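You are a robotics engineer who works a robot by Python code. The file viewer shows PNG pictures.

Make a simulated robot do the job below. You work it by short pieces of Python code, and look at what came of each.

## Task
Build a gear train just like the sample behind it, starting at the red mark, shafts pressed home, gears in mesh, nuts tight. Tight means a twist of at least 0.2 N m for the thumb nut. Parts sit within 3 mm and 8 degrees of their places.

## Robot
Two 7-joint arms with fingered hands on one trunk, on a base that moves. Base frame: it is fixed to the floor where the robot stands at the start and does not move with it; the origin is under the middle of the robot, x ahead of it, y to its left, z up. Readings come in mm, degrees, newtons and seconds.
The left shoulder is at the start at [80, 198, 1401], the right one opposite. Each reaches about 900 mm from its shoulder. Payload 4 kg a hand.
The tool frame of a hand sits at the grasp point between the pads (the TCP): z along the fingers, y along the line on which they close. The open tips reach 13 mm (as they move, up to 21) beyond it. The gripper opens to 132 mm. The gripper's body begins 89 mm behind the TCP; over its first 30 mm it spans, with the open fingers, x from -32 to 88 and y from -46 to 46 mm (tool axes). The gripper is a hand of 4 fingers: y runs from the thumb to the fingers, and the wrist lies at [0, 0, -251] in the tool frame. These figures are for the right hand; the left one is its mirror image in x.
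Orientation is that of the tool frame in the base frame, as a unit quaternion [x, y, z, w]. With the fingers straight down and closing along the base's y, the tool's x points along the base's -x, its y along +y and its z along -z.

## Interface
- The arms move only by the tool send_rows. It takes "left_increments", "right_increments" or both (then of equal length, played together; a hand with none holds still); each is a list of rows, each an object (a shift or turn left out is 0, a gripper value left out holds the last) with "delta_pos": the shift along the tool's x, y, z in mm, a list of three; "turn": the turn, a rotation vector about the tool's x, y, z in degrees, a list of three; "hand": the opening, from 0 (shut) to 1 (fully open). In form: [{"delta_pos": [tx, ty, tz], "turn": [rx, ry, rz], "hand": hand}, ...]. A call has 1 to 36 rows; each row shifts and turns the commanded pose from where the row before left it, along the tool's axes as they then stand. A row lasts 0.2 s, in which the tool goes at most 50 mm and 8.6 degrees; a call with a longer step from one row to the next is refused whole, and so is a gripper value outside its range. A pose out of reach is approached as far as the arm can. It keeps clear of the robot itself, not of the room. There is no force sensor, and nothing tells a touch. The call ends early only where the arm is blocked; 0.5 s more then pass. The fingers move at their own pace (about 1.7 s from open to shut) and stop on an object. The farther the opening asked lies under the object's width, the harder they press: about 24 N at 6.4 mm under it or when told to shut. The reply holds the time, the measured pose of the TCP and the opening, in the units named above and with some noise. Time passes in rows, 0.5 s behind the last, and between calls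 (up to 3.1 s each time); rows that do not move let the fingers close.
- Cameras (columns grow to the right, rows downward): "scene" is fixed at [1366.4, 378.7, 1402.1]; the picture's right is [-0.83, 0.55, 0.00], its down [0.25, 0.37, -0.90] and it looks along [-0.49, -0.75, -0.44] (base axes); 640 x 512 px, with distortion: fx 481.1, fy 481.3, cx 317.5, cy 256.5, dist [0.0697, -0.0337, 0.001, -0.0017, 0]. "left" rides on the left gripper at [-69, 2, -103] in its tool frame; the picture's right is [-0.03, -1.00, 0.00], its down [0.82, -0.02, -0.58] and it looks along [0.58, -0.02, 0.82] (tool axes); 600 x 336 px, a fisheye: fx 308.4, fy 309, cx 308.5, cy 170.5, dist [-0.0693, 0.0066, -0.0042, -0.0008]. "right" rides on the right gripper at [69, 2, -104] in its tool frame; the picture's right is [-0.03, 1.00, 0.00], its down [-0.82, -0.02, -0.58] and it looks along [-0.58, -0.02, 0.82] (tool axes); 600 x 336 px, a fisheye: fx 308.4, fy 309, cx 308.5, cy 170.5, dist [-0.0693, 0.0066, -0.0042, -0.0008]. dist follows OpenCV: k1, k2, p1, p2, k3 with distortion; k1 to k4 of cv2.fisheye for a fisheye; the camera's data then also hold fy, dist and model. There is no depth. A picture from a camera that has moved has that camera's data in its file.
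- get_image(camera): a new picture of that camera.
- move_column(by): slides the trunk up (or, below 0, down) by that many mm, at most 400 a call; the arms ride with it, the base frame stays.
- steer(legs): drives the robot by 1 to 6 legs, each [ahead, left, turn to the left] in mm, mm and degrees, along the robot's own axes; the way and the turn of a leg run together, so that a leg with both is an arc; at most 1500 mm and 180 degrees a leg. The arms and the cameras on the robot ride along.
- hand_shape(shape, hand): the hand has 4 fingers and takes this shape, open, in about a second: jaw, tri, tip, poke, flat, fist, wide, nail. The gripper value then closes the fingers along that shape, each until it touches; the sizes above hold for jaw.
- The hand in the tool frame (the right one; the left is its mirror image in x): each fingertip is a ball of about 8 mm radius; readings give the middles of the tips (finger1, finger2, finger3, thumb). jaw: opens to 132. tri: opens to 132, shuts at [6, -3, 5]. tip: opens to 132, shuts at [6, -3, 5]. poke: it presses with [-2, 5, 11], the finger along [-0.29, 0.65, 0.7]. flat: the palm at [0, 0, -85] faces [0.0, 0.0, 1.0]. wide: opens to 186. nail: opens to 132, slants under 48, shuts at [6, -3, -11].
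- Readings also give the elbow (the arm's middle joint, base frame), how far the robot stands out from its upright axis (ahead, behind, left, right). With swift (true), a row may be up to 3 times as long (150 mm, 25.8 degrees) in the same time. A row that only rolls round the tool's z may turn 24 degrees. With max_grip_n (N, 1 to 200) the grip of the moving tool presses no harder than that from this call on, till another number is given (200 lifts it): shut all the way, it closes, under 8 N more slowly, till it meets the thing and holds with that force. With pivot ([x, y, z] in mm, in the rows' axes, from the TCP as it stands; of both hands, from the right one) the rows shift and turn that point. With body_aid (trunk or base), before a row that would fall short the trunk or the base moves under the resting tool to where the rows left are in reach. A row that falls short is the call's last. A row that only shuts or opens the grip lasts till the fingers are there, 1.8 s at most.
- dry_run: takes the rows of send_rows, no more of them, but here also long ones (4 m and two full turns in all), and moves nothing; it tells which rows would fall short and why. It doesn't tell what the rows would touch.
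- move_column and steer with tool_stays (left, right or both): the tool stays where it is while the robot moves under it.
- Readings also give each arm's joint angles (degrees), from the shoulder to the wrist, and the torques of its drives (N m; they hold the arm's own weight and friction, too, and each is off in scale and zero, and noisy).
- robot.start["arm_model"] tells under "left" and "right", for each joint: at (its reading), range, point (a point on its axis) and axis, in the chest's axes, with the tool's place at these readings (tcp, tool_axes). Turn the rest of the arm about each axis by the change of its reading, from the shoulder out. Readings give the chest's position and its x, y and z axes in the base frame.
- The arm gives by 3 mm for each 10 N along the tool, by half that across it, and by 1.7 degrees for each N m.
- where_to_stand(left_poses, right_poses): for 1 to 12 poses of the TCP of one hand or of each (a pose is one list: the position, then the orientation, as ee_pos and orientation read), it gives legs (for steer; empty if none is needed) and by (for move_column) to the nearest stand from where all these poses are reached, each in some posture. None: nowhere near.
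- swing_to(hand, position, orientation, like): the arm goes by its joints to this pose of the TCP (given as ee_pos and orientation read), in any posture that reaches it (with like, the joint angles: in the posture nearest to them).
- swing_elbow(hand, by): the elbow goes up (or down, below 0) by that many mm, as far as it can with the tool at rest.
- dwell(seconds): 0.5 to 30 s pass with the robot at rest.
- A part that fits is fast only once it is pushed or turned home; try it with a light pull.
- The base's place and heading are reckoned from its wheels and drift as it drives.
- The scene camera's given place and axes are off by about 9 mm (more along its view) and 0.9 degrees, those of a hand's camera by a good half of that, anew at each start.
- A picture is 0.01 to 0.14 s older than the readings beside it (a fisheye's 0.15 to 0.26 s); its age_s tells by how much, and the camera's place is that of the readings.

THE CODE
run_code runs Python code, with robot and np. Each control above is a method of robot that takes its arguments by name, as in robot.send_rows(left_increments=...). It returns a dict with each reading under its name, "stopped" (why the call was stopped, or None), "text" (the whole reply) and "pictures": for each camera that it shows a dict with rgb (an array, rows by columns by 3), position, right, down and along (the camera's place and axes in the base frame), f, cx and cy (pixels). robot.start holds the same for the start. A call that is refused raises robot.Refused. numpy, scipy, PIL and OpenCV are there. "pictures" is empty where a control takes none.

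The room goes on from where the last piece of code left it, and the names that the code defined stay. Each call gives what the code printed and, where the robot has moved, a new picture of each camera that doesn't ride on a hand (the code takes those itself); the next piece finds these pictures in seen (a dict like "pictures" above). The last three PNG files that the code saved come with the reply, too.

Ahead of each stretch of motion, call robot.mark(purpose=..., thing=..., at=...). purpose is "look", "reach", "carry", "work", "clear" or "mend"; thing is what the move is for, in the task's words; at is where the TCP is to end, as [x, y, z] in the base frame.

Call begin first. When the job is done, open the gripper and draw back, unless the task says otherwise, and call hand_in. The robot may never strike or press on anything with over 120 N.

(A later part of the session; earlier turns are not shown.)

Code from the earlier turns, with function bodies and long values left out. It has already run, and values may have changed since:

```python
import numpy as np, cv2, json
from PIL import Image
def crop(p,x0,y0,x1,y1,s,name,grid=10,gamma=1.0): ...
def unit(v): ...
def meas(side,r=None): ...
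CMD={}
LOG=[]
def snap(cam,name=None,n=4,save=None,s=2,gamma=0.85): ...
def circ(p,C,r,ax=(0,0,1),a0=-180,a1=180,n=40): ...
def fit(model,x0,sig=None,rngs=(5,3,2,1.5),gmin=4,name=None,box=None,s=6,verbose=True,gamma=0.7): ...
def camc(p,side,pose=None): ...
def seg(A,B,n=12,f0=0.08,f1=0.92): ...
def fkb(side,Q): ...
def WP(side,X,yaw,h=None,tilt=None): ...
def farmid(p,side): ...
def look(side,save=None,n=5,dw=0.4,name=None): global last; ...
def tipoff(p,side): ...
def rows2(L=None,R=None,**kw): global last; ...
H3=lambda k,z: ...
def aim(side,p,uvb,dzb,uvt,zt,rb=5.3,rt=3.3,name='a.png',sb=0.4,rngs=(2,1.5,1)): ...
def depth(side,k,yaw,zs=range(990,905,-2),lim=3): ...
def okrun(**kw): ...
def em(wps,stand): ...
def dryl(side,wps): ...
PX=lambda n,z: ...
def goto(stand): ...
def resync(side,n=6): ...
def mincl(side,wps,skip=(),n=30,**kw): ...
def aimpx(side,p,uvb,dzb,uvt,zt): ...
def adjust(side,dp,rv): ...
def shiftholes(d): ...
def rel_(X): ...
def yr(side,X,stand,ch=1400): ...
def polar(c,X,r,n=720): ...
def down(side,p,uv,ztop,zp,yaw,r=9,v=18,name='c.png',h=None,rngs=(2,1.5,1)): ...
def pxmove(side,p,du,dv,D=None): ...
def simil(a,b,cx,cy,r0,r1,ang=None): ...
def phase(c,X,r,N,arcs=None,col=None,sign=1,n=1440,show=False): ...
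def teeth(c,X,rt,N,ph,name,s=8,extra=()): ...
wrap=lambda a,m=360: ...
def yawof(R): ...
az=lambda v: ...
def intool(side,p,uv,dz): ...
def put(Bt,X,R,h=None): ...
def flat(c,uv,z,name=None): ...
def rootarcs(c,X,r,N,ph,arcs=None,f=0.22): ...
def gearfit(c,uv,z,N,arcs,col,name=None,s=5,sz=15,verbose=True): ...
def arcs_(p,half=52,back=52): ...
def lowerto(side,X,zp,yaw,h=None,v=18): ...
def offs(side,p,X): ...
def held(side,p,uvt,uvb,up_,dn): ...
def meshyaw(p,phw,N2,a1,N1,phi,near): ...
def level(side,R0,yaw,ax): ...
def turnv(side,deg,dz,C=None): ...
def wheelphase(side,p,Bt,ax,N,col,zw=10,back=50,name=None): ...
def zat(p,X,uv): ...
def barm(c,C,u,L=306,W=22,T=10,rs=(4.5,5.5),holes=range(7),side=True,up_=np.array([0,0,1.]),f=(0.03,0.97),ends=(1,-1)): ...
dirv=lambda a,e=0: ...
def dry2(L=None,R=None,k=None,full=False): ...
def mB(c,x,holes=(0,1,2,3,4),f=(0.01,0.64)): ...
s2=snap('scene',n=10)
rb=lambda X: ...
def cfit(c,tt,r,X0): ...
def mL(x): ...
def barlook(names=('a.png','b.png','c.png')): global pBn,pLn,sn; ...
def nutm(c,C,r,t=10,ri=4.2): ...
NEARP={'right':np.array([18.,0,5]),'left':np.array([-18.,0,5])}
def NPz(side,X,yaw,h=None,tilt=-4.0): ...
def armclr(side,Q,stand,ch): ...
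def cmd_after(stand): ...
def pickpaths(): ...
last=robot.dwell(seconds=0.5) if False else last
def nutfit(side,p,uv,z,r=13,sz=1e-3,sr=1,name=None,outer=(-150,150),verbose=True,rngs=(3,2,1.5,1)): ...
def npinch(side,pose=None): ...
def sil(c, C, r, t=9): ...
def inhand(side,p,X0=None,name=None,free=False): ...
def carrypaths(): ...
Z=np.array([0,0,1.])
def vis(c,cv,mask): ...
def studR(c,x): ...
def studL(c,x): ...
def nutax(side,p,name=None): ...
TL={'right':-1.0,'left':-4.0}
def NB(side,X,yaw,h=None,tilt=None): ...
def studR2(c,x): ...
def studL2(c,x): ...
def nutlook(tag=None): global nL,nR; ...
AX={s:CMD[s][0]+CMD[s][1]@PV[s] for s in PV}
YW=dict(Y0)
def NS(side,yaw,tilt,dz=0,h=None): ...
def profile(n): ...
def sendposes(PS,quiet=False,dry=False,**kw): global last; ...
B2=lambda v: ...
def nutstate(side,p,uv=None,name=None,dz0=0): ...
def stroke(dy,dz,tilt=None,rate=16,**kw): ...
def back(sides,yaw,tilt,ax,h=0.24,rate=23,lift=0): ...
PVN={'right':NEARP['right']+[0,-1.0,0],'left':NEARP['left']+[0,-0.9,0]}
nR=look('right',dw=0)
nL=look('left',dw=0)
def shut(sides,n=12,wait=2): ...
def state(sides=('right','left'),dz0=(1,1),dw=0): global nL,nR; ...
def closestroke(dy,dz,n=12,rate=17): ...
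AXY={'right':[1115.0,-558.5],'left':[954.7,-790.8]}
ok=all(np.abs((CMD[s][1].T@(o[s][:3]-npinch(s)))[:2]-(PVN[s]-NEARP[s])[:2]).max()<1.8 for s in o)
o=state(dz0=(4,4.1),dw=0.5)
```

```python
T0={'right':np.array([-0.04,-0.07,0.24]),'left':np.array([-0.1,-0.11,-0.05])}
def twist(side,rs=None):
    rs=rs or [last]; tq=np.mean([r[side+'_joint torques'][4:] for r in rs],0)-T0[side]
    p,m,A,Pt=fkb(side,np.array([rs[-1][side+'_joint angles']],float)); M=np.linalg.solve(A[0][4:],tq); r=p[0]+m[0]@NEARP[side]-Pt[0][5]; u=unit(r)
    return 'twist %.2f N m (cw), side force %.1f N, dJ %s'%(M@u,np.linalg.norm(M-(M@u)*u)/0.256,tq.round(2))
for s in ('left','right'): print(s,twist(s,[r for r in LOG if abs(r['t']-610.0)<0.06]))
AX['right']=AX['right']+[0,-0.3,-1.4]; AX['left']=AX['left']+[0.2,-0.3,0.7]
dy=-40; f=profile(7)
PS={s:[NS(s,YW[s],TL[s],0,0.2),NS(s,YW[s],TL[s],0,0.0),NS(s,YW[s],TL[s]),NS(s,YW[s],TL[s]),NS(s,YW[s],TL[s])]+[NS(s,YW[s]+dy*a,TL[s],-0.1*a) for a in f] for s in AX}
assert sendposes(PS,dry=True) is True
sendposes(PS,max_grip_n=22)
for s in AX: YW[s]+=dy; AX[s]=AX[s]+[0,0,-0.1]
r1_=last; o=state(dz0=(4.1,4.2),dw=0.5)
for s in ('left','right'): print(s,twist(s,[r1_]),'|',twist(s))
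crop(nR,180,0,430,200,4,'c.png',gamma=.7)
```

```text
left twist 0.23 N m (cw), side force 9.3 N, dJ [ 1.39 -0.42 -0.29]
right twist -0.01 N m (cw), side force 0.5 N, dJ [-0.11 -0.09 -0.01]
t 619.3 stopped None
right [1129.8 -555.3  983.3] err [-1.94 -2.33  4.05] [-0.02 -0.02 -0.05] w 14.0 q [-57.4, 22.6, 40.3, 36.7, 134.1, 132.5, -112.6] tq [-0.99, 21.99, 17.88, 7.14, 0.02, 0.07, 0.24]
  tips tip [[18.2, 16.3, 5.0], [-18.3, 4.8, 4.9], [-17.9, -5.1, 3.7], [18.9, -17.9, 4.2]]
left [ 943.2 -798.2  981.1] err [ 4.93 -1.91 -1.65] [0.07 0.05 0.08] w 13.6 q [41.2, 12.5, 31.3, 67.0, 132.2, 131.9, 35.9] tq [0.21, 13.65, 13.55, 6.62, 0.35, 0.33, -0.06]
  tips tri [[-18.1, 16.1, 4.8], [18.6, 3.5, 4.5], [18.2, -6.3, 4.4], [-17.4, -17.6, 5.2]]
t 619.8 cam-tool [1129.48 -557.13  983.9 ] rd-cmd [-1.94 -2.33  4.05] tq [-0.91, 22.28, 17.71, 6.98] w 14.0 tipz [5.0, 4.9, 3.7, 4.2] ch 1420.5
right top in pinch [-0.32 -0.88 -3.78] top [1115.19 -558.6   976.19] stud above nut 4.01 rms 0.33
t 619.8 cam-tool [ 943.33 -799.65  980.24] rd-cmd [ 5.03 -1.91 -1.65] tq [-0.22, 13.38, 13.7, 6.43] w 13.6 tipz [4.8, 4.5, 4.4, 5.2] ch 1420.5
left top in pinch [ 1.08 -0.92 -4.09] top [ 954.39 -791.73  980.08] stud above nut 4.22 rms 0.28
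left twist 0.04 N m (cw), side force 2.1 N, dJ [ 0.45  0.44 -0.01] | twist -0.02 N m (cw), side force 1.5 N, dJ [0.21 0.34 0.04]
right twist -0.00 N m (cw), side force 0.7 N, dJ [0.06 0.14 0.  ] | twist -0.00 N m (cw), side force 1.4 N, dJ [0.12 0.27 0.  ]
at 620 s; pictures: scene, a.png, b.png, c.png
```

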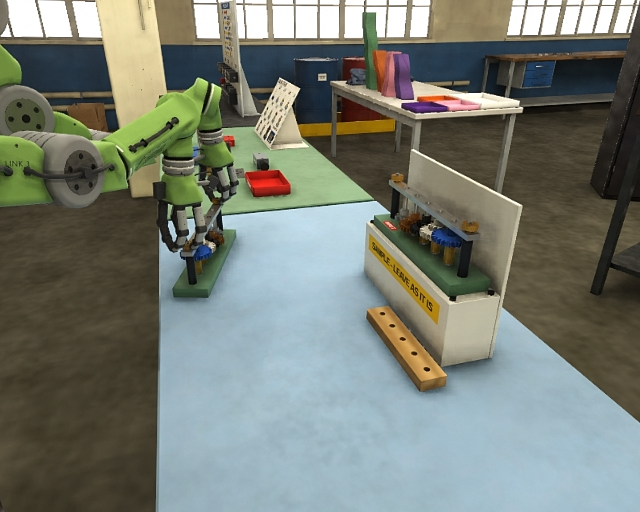

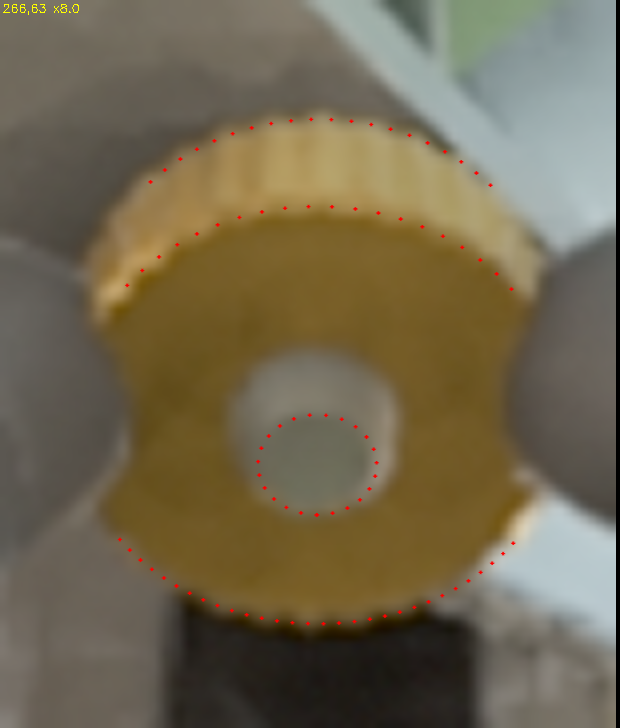

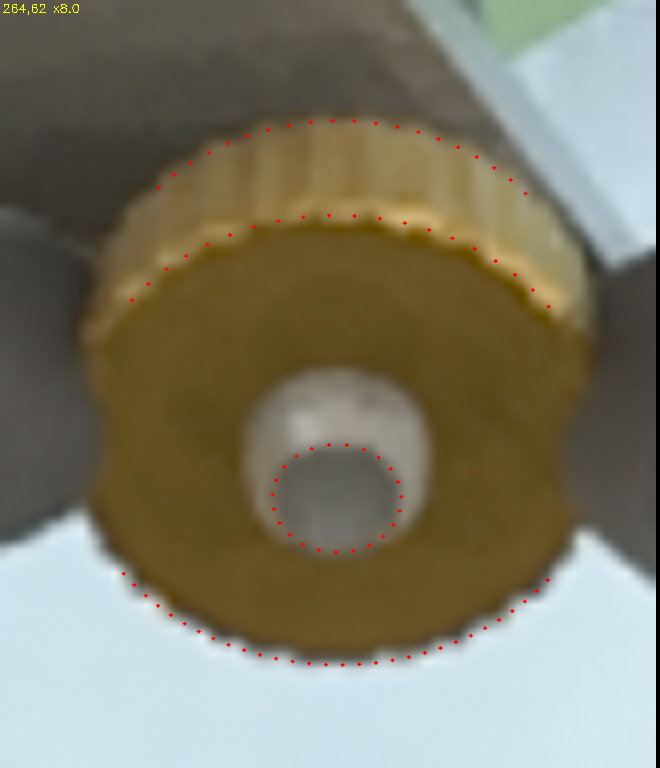

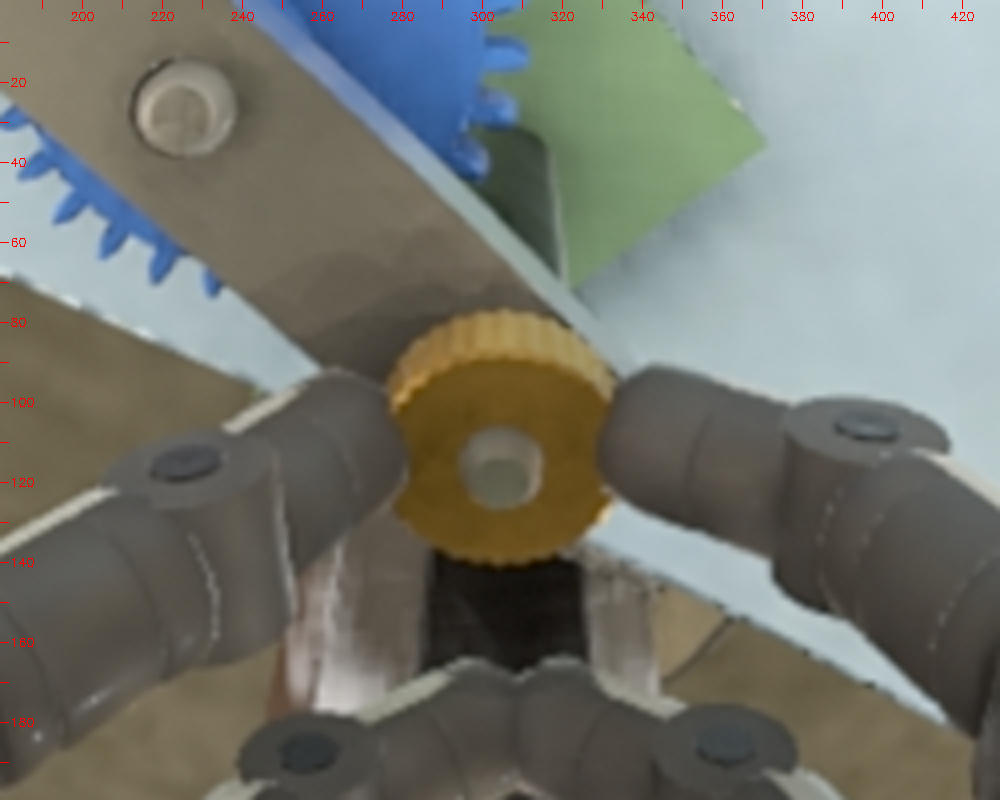

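```python
def slow(dy,dz,rate=8):
    n=int(np.ceil(max(abs(v) for v in dy.values())/rate+1.7)); f=profile(n)
    PS={s:[NS(s,YW[s]+dy[s]*a,TL[s],dz[s]*min(1,2*a)) for a in f] for s in dy}
    ok=sendposes(PS,dry=True)
    if ok is not True: print(ok); return False
    sendposes(PS)
    for s in dy: YW[s]+=dy[s]; AX[s]=AX[s]+[0,0,dz[s]]
    for s in dy: print(s,'yaw',YW[s],twist(s))
slow(B2(-55),{'left':0.7,'right':0.0})
o=state(dz0=(4.3,4.4))
```

```text
t 622.3 stopped None
left [ 945.8 -782.8  981.8] err [ 4.32 -2.26 -1.65] [-0.07 -0.2   0.39] w 13.6 q [42.1, 10.6, 38.3, 59.6, 135.9, 133.7, -19.7] tq [-0.48, 15.62, 16.05, 7.73, 0.52, 0.36, 0.01]
  tips tri [[-18.1, 16.1, 4.8], [18.6, 3.5, 4.5], [18.2, -6.3, 4.4], [-17.4, -17.6, 5.2]]
right [1127.5 -570.9  984. ] err [-1.92 -2.02  4.75] [ 0.1  -0.24 -0.11] w 13.9 q [-56.9, 23.7, 31.6, 48.1, 138.0, 131.8, -56.6] tq [-1.14, 24.63, 18.91, 8.29, 0.4, -0.14, 0.2]
  tips tip [[18.2, 16.3, 5.0], [-18.3, 4.8, 4.9], [-17.9, -5.1, 3.7], [18.9, -17.9, 4.2]]
left yaw 160 twist -0.04 N m (cw), side force 2.6 N, dJ [0.62 0.47 0.06]
right yaw -23 twist 0.01 N m (cw), side force 2.9 N, dJ [ 0.44 -0.07 -0.04]
t 622.3 cam-tool [1127.64 -572.45  984.03] rd-cmd [-1.92 -2.02  4.75] tq [-1.14, 24.63, 18.91, 8.29] w 13.9 tipz [5.0, 4.9, 3.7, 4.2] ch 1420.5
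right top in pinch [-0.52 -0.77 -3.32] top [1115.58 -558.63  975.75] stud above nut 4.02 rms 0.29
t 622.3 cam-tool [ 944.92 -785.43  981.9 ] rd-cmd [ 4.32 -2.26 -1.65] tq [-0.48, 15.62, 16.05, 7.73] w 13.6 tipz [4.8, 4.5, 4.4, 5.2] ch 1420.5
left top in pinch [ 0.68 -0.88 -4.12] top [ 954.82 -791.34  980.77] stud above nut 4.22 rms 0.28
at 622 s; pictures: scene, a.png, b.png
```

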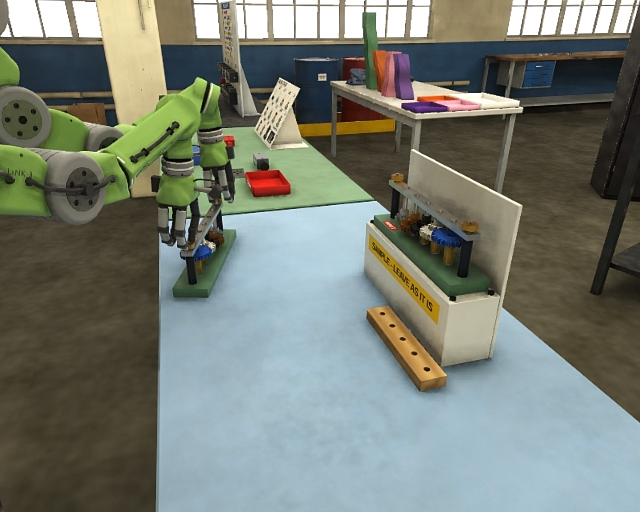

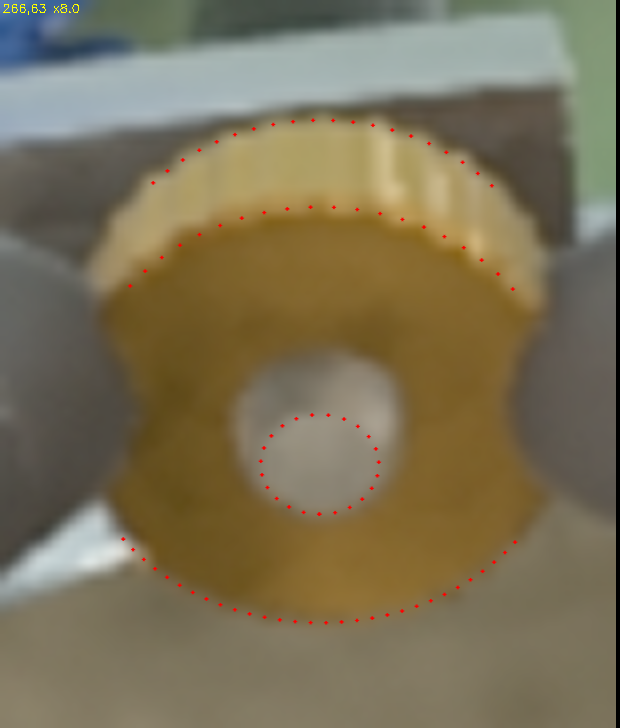

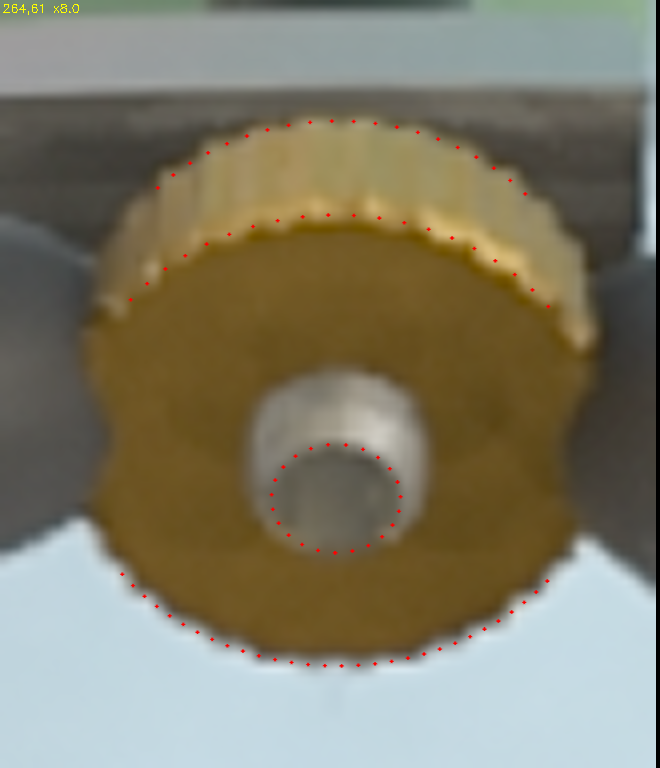

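```python
def barfit(side,p,top,name=None,span=(30,190),sg=1):
    c=camc(p,side); a0=55.6 if side=='left' else 235.9
    def m(x):
        S=x[:3]; u=dirv(x[3],x[5]); n=unit(np.array([-u[1],u[0],0])); n=n*np.sign(n@(c['position']-S))
        o=[(c,seg(S-u*13+n*11.96,S+u*span[1]+n*11.96,50)),(c,seg(S+u*span[0]-n*11.96,S+u*span[1]-n*11.96,50)),(c,seg(S-u*15+n*4,S-u*15+n*11,8))]
        return o+[(c,circ(c,S+u*t+Z*x[4],3.3,n=16)) for t in (47.5,95,140)]
    x=fit(m,[*top[:2],top[2]-15.5,a0,4.9,0],[1,1,3,1,.3,.4],rngs=(4,3,2,1.5,1),name=name,s=4); print(side,'nut top above bar %.2f'%(top[2]-x[2]),'dxy',x[:2]-top[:2]); return x
crop(nR,0,0,600,336,2,'r.png',gamma=.7)
xb=barfit('left',nL,o['left'],'a.png'); xb=barfit('right',nR,o['right'],'b.png')
```

```text
fit [ 954.25 -791.44  964.89   55.65    4.96    0.07] sd [0.19 0.14 0.42 0.11 0.17 0.19] rms 0.28
left nut top above bar 15.88 dxy [-0.57 -0.1 ]
fit [1116.68 -560.1   959.12  236.46    4.8    -0.25] sd [0.19 0.17 0.45 0.11 0.18 0.2 ] rms 0.24
right nut top above bar 16.63 dxy [ 1.11 -1.47]
at 622 s; pictures: r.png, a.png, b.png
```

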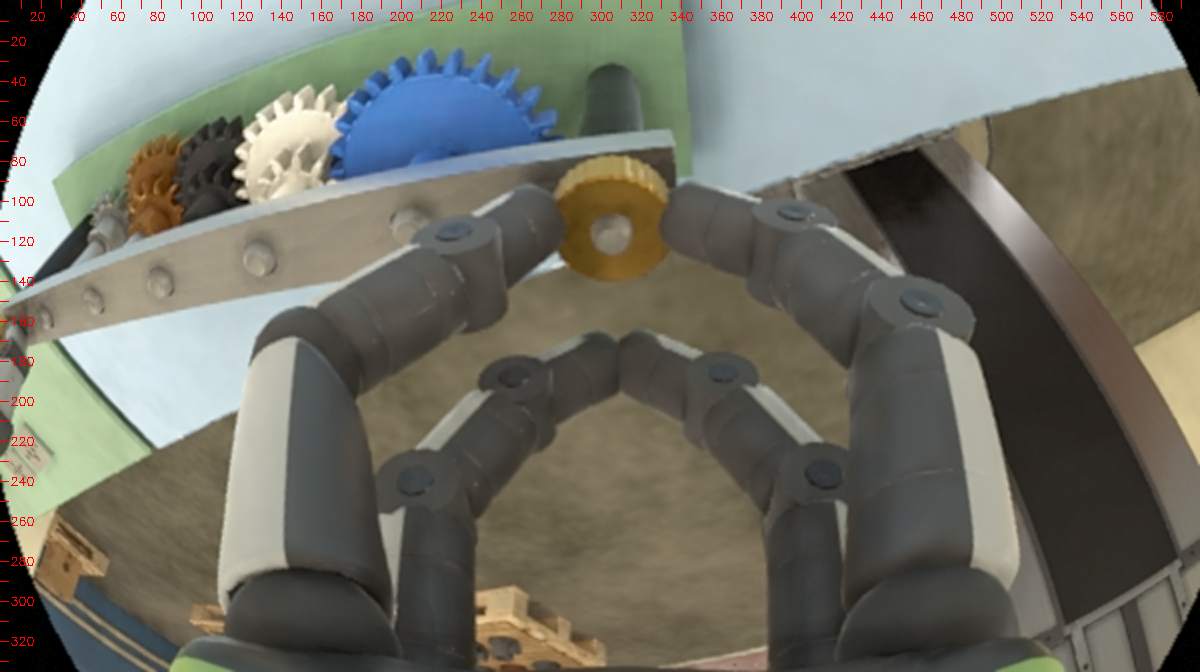

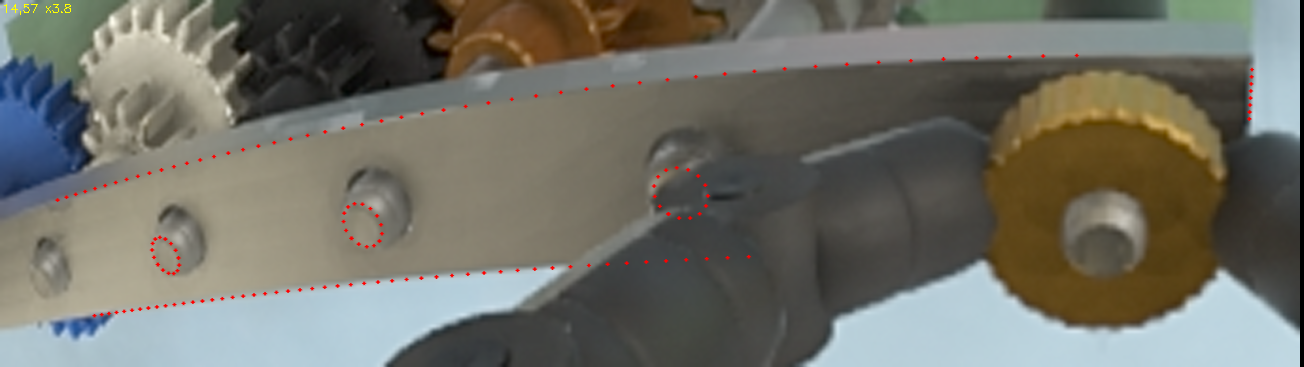

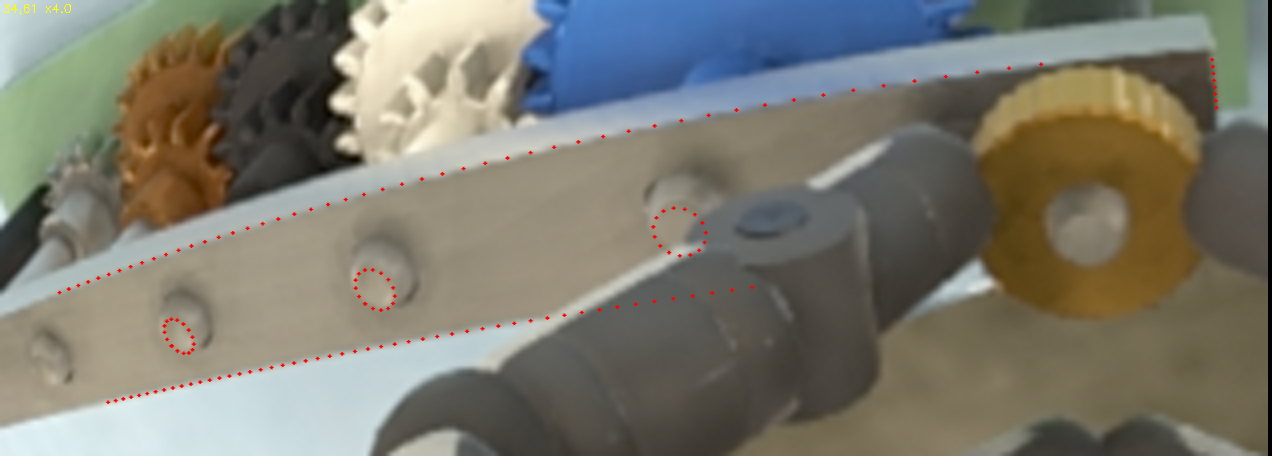

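```python
def turn2(dy,dz,tilt=None,rate=13):
    n=int(np.ceil(max(abs(v) for v in dy.values())/rate+1.7)); f=profile(n); tilt=tilt or dict(TL)
    PS={s:[NS(s,YW[s]+dy[s]*a,TL[s]+(tilt[s]-TL[s])*min(1,2.5*a),dz[s]*min(1,2*a)) for a in f] for s in dy}
    ok=sendposes(PS,dry=True)
    if ok is not True: print(ok); return False
    sendposes(PS,swift=True)
    for s in dy: YW[s]+=dy[s]; AX[s]=AX[s]+[0,0,dz[s]]; TL[s]=tilt[s]
    for s in dy: print(s,'yaw',YW[s],twist(s))
turn2({'left':-135,'right':-135},{'left':-1.0,'right':-0.7},B2(-8))
o=state(dz0=(4.6,4.7)); crop(snap('scene',n=10),170,190,230,265,13,'c.png',gamma=0.8)
```

```text
t 626.0 stopped None
left [ 979.3 -791.1  981.5] err [ 7.24 -1.37 -1.56] [ 0.04 -0.63  1.08] w 13.7 q [40.7, 9.3, 60.8, 26.9, 128.6, 133.0, -154.1] tq [-1.54, 18.25, 17.42, 8.42, 0.85, -1.07, -0.57]
  tips tri [[-17.5, 16.8, 5.4], [18.6, 3.5, 4.5], [18.2, -6.3, 4.4], [-19.7, -18.1, 4.0]]
right [1097.1 -564.2  984.7] err [-1.27 -2.73  5.54] [-0.03 -0.08  0.16] w 13.8 q [-59.1, 26.3, 17.9, 63.9, 130.2, 127.0, 80.7] tq [-0.66, 25.02, 18.3, 8.0, -0.11, -0.86, 0.25]
  tips tip [[18.1, 14.5, 5.4], [-18.3, 4.8, 4.9], [-17.9, -5.1, 3.7], [18.9, -17.9, 4.2]]
left yaw 25 twist 0.50 N m (cw), side force 9.2 N, dJ [ 0.95 -0.96 -0.52]
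right yaw -158 twist -0.04 N m (cw), side force 4.8 N, dJ [-0.07 -0.79  0.01]
t 626.0 cam-tool [1097.92 -565.47  984.95] rd-cmd [-1.27 -2.73  5.54] tq [-0.66, 25.02, 18.3, 8.0] w 13.8 tipz [5.4, 4.9, 3.7, 4.2] ch 1418.7
right top in pinch [-0.53 -1.17 -2.47] top [1115.1  -558.55  974.22] stud above nut 4.60 rms 0.29
t 626.0 cam-tool [ 980.43 -790.95  981.3 ] rd-cmd [ 7.24 -1.37 -1.56] tq [-1.54, 18.25, 17.42, 8.42] w 13.7 tipz [5.4, 4.5, 4.4, 4.0] ch 1418.7
left top in pinch [ 1.92 -0.24 -3.27] top [ 956.53 -791.93  979.11] stud above nut 5.84 rms 0.21
at 626 s; pictures: scene, a.png, b.png, c.png
```

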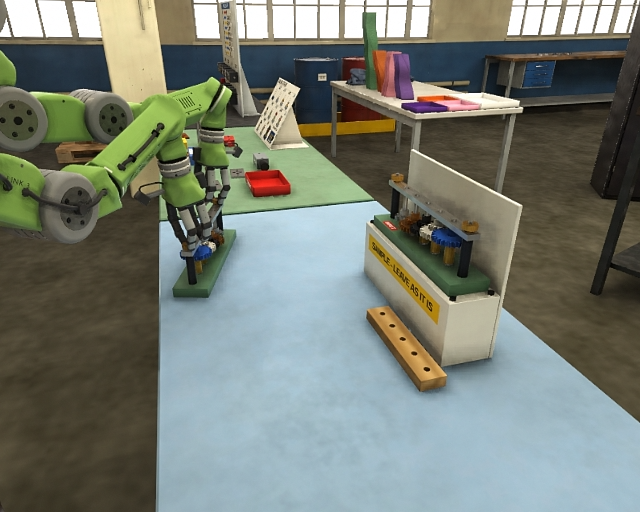

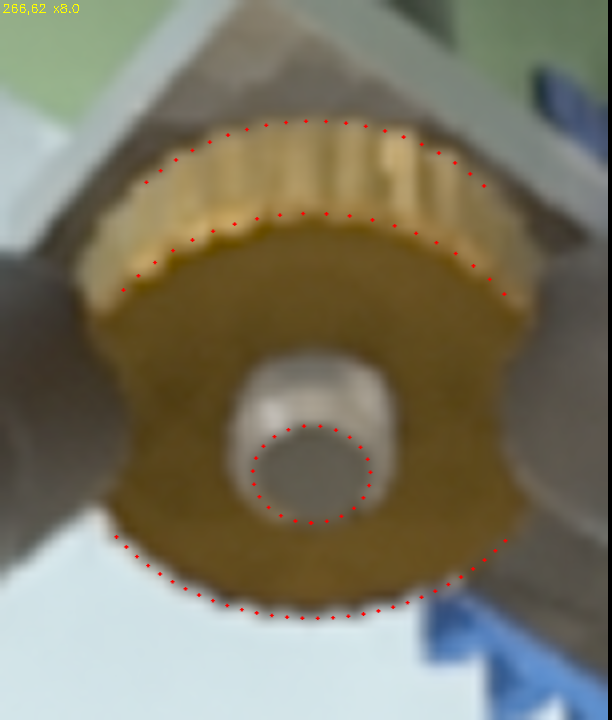

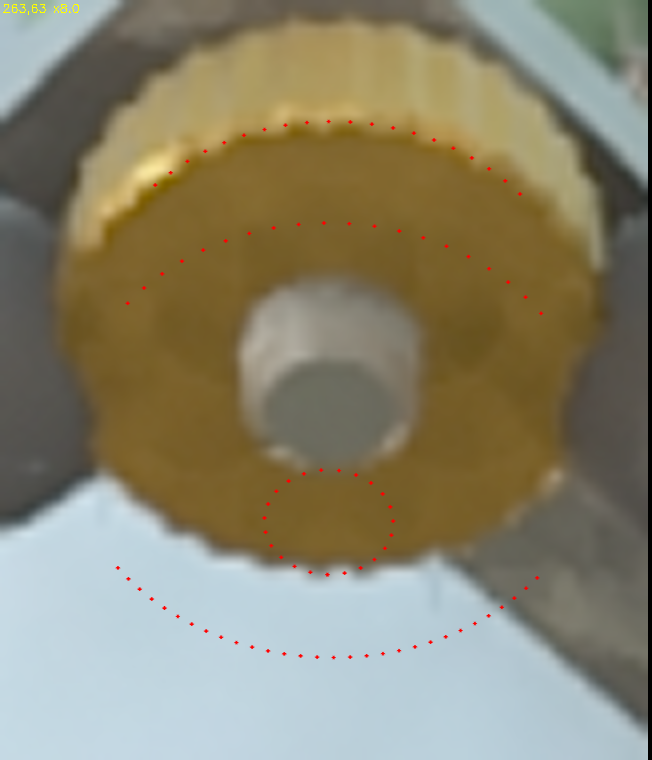

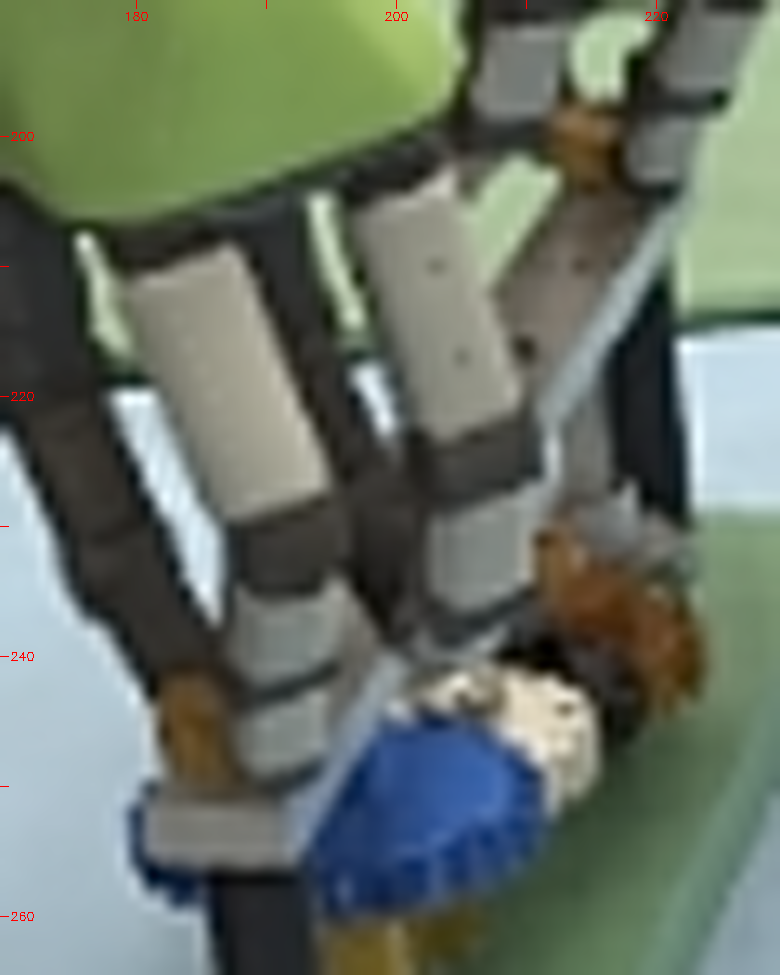

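```python
y=nutstate('left',nL,(304.5,107),'a.png',4.7)
crop(nL,170,0,440,215,4.5,'b.png',gamma=.65)
c=camc(nL,'left'); P,R=meas('left'); u=dirv(55.6); n=np.array([-u[1],u[0],0]); S=y[:3]+(meas('left')[0]-CMD['left'][0])
for t in last['left_fingertips']:
    X=P+R@np.array(t); print('tip along %.1f lat %.1f below top %.1f'%((X-S)@u,(X-S)@n,S[2]-X[2]))
```

```text
left top in pinch [-3.31 -0.2  -4.3 ] top [ 951.28 -792.79  979.39] stud above nut 4.97 rms 0.33
tip along -9.3 lat -15.4 below top 4.3
tip along 25.1 lat -31.5 below top -2.0
tip along 31.8 lat -24.3 below top -2.0
tip along 14.0 lat 10.7 below top 3.3
at 626 s; pictures: a.png, b.png
```

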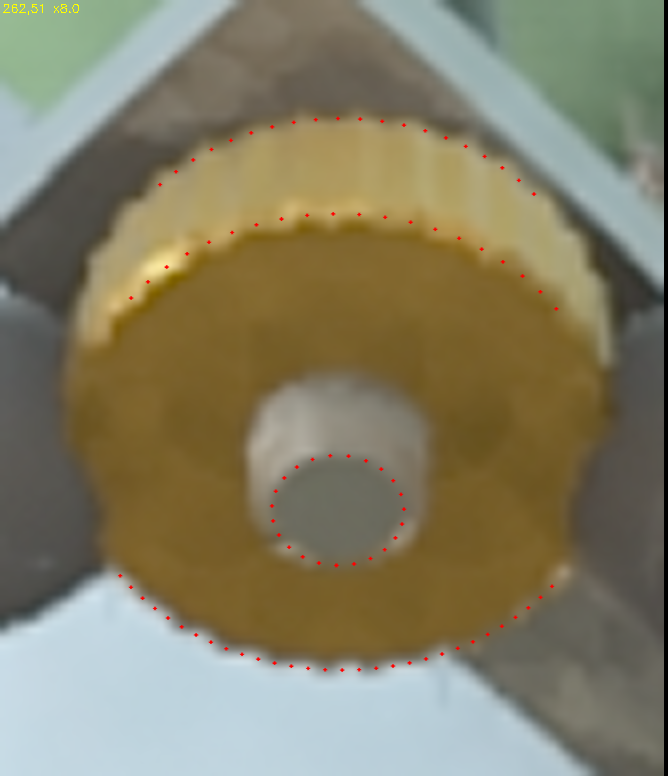

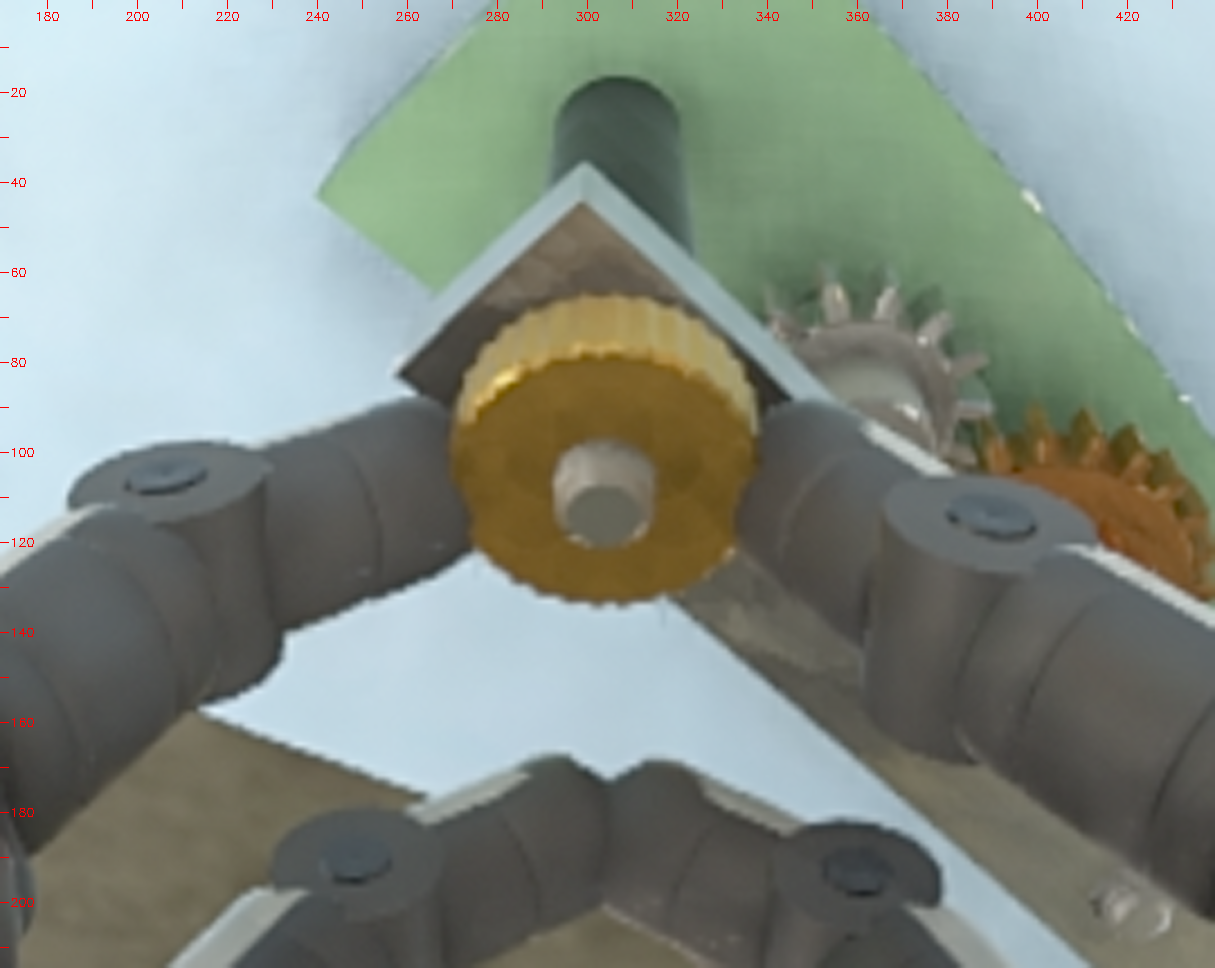

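```python
def backposes(s,yaw,tilt,ax,h=0.27,rate=23,lift=2.5,start=None,n=None):
    P,R=start or CMD[s]; n=n or int(np.ceil(abs(yaw-YW[s])/rate+1.7)); f=profile(n); a0=P+R@PVN[s]; L=[(P,R,h)]
    for a in f:
        k=min(1,a*4); AX[s]=a0+(np.array(ax)-a0)*k
        L.append(NS(s,YW[s]+(yaw-YW[s])*a,TL[s]+(tilt-TL[s])*k,lift*min(1,a*8,(1-a)*5)))
    YW[s]=yaw; TL[s]=tilt; return L
sv=({k:v.copy() for k,v in AX.items()},dict(YW),dict(TL))
LR=[NS('right',YW['right']-82*a,TL['right'],-0.3*a) for a in profile(8)]; YW['right']-=82
LR+=[(LR[-1][0],LR[-1][1],None)]+backposes('right',72,-7,[1115.3,-558.6,972.6],start=LR[-1][:2])
LL=backposes('left',350,-7,[954.8,-791.2,977.1],n=len(LR)-1)
ok=sendposes({'left':LL,'right':LR},dry=True); print(ok,len(LR))
if ok is True:
    sendposes({'left':LL,'right':LR},swift=True); o=state(dz0=(4.9,4.9))
else: AX,YW,TL=sv
```

```text
True 26
t 632.3 stopped None
left [ 973.6 -802.   982.8] err [ 3.69 -2.41 -1.46] [-0.14 -0.38  0.36] w 36.8 q [40.0, 22.6, 17.1, 71.4, 107.1, 155.8, 151.1] tq [0.0, 14.43, 12.92, 5.76, -0.13, -0.14, -0.06]
  tips tri [[-17.7, 25.8, 4.9], [17.8, 25.6, 5.6], [17.3, -26.1, 5.4], [-18.3, -26.4, 4.8]]
right [1122.4 -547.5  983.3] err [-1.74 -3.76  3.54] [-0.15 -0.08 -0.3 ] w 36.1 q [-58.1, 23.6, 45.2, 27.3, 132.1, 129.1, -150.2] tq [-0.93, 22.6, 18.21, 7.41, -0.08, 0.0, 0.24]
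  tips tip [[18.3, 26.3, 5.3], [-18.1, 24.8, 5.1], [-18.4, -25.3, 4.8], [18.7, -25.2, 4.8]]
t 632.3 cam-tool [1122.4  -548.33  983.71] rd-cmd [-1.74 -3.76  3.54] tq [-0.93, 22.6, 18.21, 7.41] w 36.1 tipz [5.3, 5.1, 4.8, 4.8] ch 1420.2
right top in pinch [-1.06 -1.25 -1.46] top [1116.   -558.02  974.17] stud above nut 4.81 rms 0.31
t 632.3 cam-tool [ 973.55 -800.72  983.42] rd-cmd [ 3.69 -2.41 -1.46] tq [0.0, 14.43, 12.92, 5.76] w 36.8 tipz [4.9, 5.6, 5.4, 4.8] ch 1420.2
left top in pinch [ 0.89 -0.21 -2.18] top [ 955.05 -792.09  979.37] stud above nut 4.83 rms 0.29
at 632 s; pictures: scene, a.png, b.png
```

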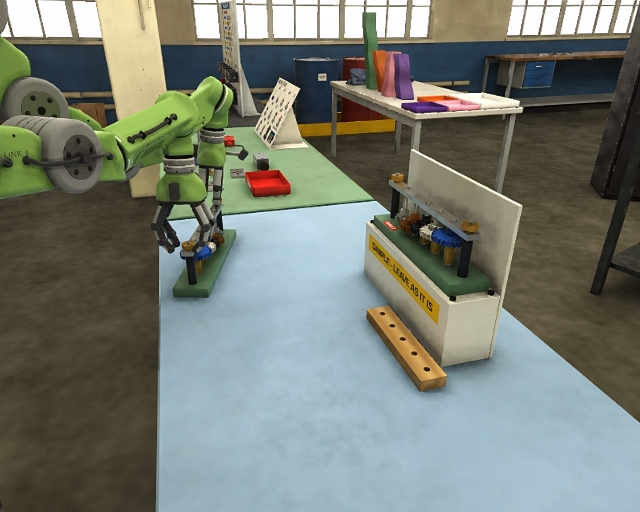

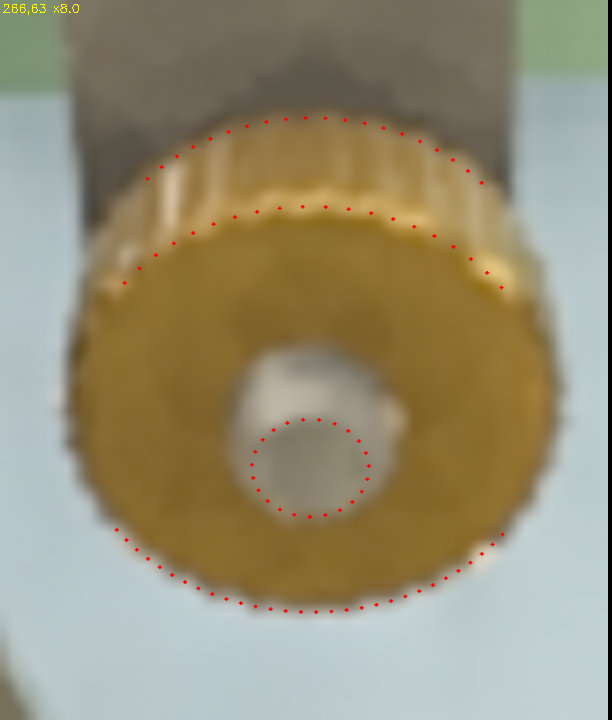

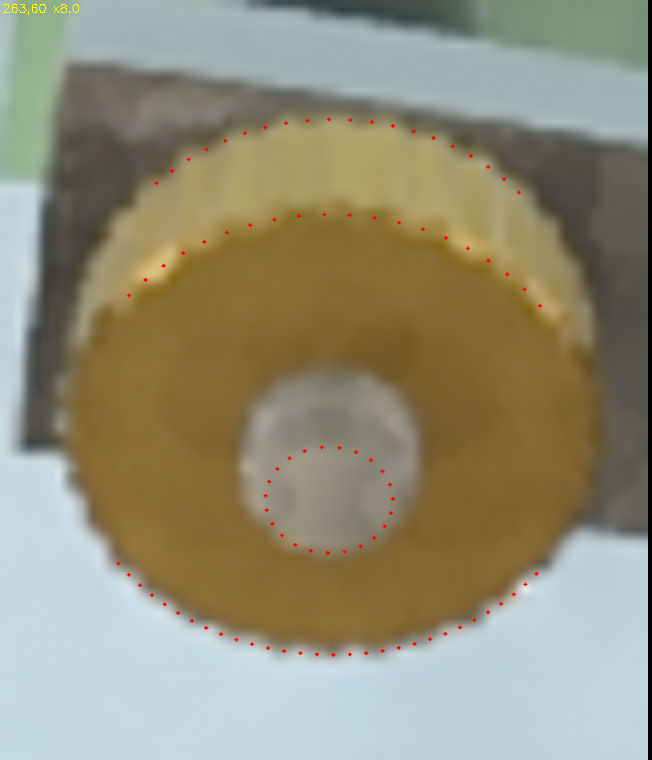

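```python
AX['right']=AX['right']+[0.5,0.4,-0.9]; AX['left']=AX['left']+[0.2,-0.6,-0.2]
dy=-120; f=profile(11)
PS={s:[NS(s,YW[s],TL[s],0,0.2),NS(s,YW[s],TL[s],0,0.0),NS(s,YW[s],TL[s]),NS(s,YW[s],TL[s])]+[NS(s,YW[s]+dy*a,TL[s],-0.4*a) for a in f] for s in AX}
assert sendposes(PS,dry=True) is True
sendposes(PS,max_grip_n=20,swift=True)
for s in AX: YW[s]+=dy; AX[s]=AX[s]+[0,0,-0.4]
for s in ('left','right'): print(s,YW[s],twist(s))
o=state(dz0=(5.2,5.2))
```

```text
t 637.5 stopped None
right [1123.2 -575.6  984.9] err [-1.05 -2.32  6.44] [-0.11  0.16 -0.24] w 9.6 q [-56.6, 22.3, 32.0, 49.8, 141.4, 127.5, -29.1] tq [-1.61, 21.37, 17.3, 7.24, 0.5, 0.39, 0.2]
  tips tip [[18.9, 2.9, -1.4], [-18.3, 4.1, 4.9], [-17.5, -5.5, 4.8], [19.2, -6.7, 0.2]]
left [ 946.3 -799.6  979.7] err [ 6.12  1.09 -3.96] [ 0.28 -0.56  0.18] w 8.5 q [40.8, 15.1, 23.7, 73.2, 129.2, 134.0, 49.4] tq [2.13, 17.88, 16.24, 8.76, -0.92, -2.29, -0.02]
  tips tri [[-17.7, 3.6, 0.1], [18.5, 4.3, 4.7], [19.3, -6.1, 3.1], [-19.0, -8.2, 1.4]]
left 230 twist -0.06 N m (cw), side force 11.9 N, dJ [-0.82 -2.18  0.03]
right -48 twist -0.07 N m (cw), side force 2.3 N, dJ [ 0.54  0.46 -0.04]
t 637.5 cam-tool [1123.5  -575.69  983.73] rd-cmd [-1.05 -2.32  6.44] tq [-1.61, 21.37, 17.3, 7.24] w 9.6 tipz [-1.4, 4.9, 4.8, 0.2] ch 1419.5
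right top in pinch [-1.77 -2.49 -4.13] top [1115.01 -559.98  975.61] stud above nut 4.78 rms 0.26
t 637.5 cam-tool [ 949.63 -800.53  979.68] rd-cmd [ 6.12  1.09 -3.96] tq [2.13, 17.88, 16.24, 8.76] w 8.5 tipz [0.1, 4.7, 3.1, 1.4] ch 1419.5
left top in pinch [-0.25 -1.99 -2.99] top [ 956.12 -792.36  979.43] stud above nut 6.60 rms 0.19
at 637 s; pictures: scene, a.png, b.png
```

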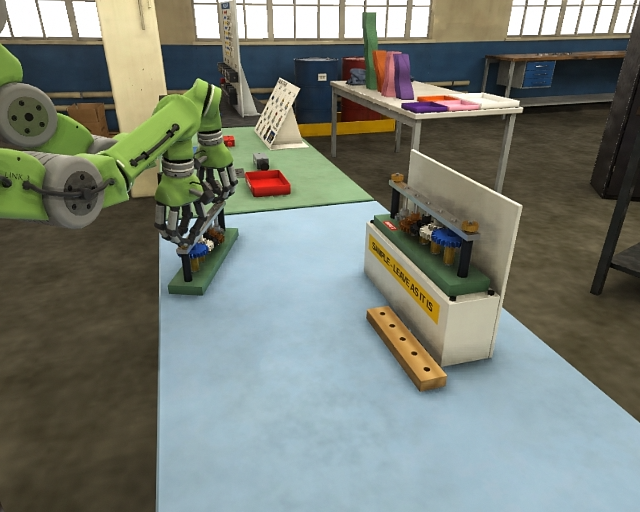

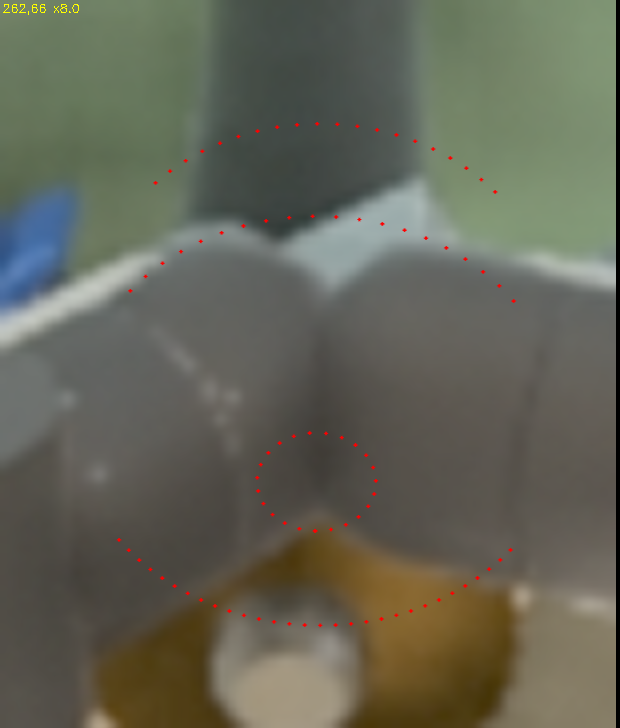

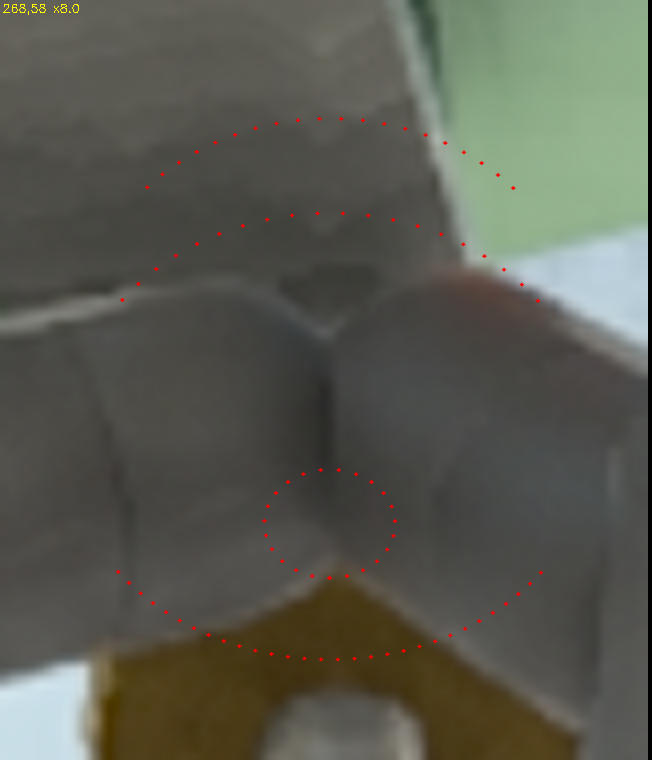

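```python
crop(nR,100,0,520,300,2.8,'a.png',gamma=.7); crop(nL,100,0,520,300,2.8,'b.png',gamma=.7)
s5=snap('scene',n=10)
A_=cv2.resize(s2['rgb'][185:310,150:255],None,fx=6,fy=6,interpolation=cv2.INTER_CUBIC); B_=cv2.resize(s5['rgb'][185:310,150:255],None,fx=6,fy=6,interpolation=cv2.INTER_CUBIC)
Image.fromarray(np.hstack([A_,B_])).save('c.png')
```

```text
at 637 s; pictures: a.png, b.png, c.png
```

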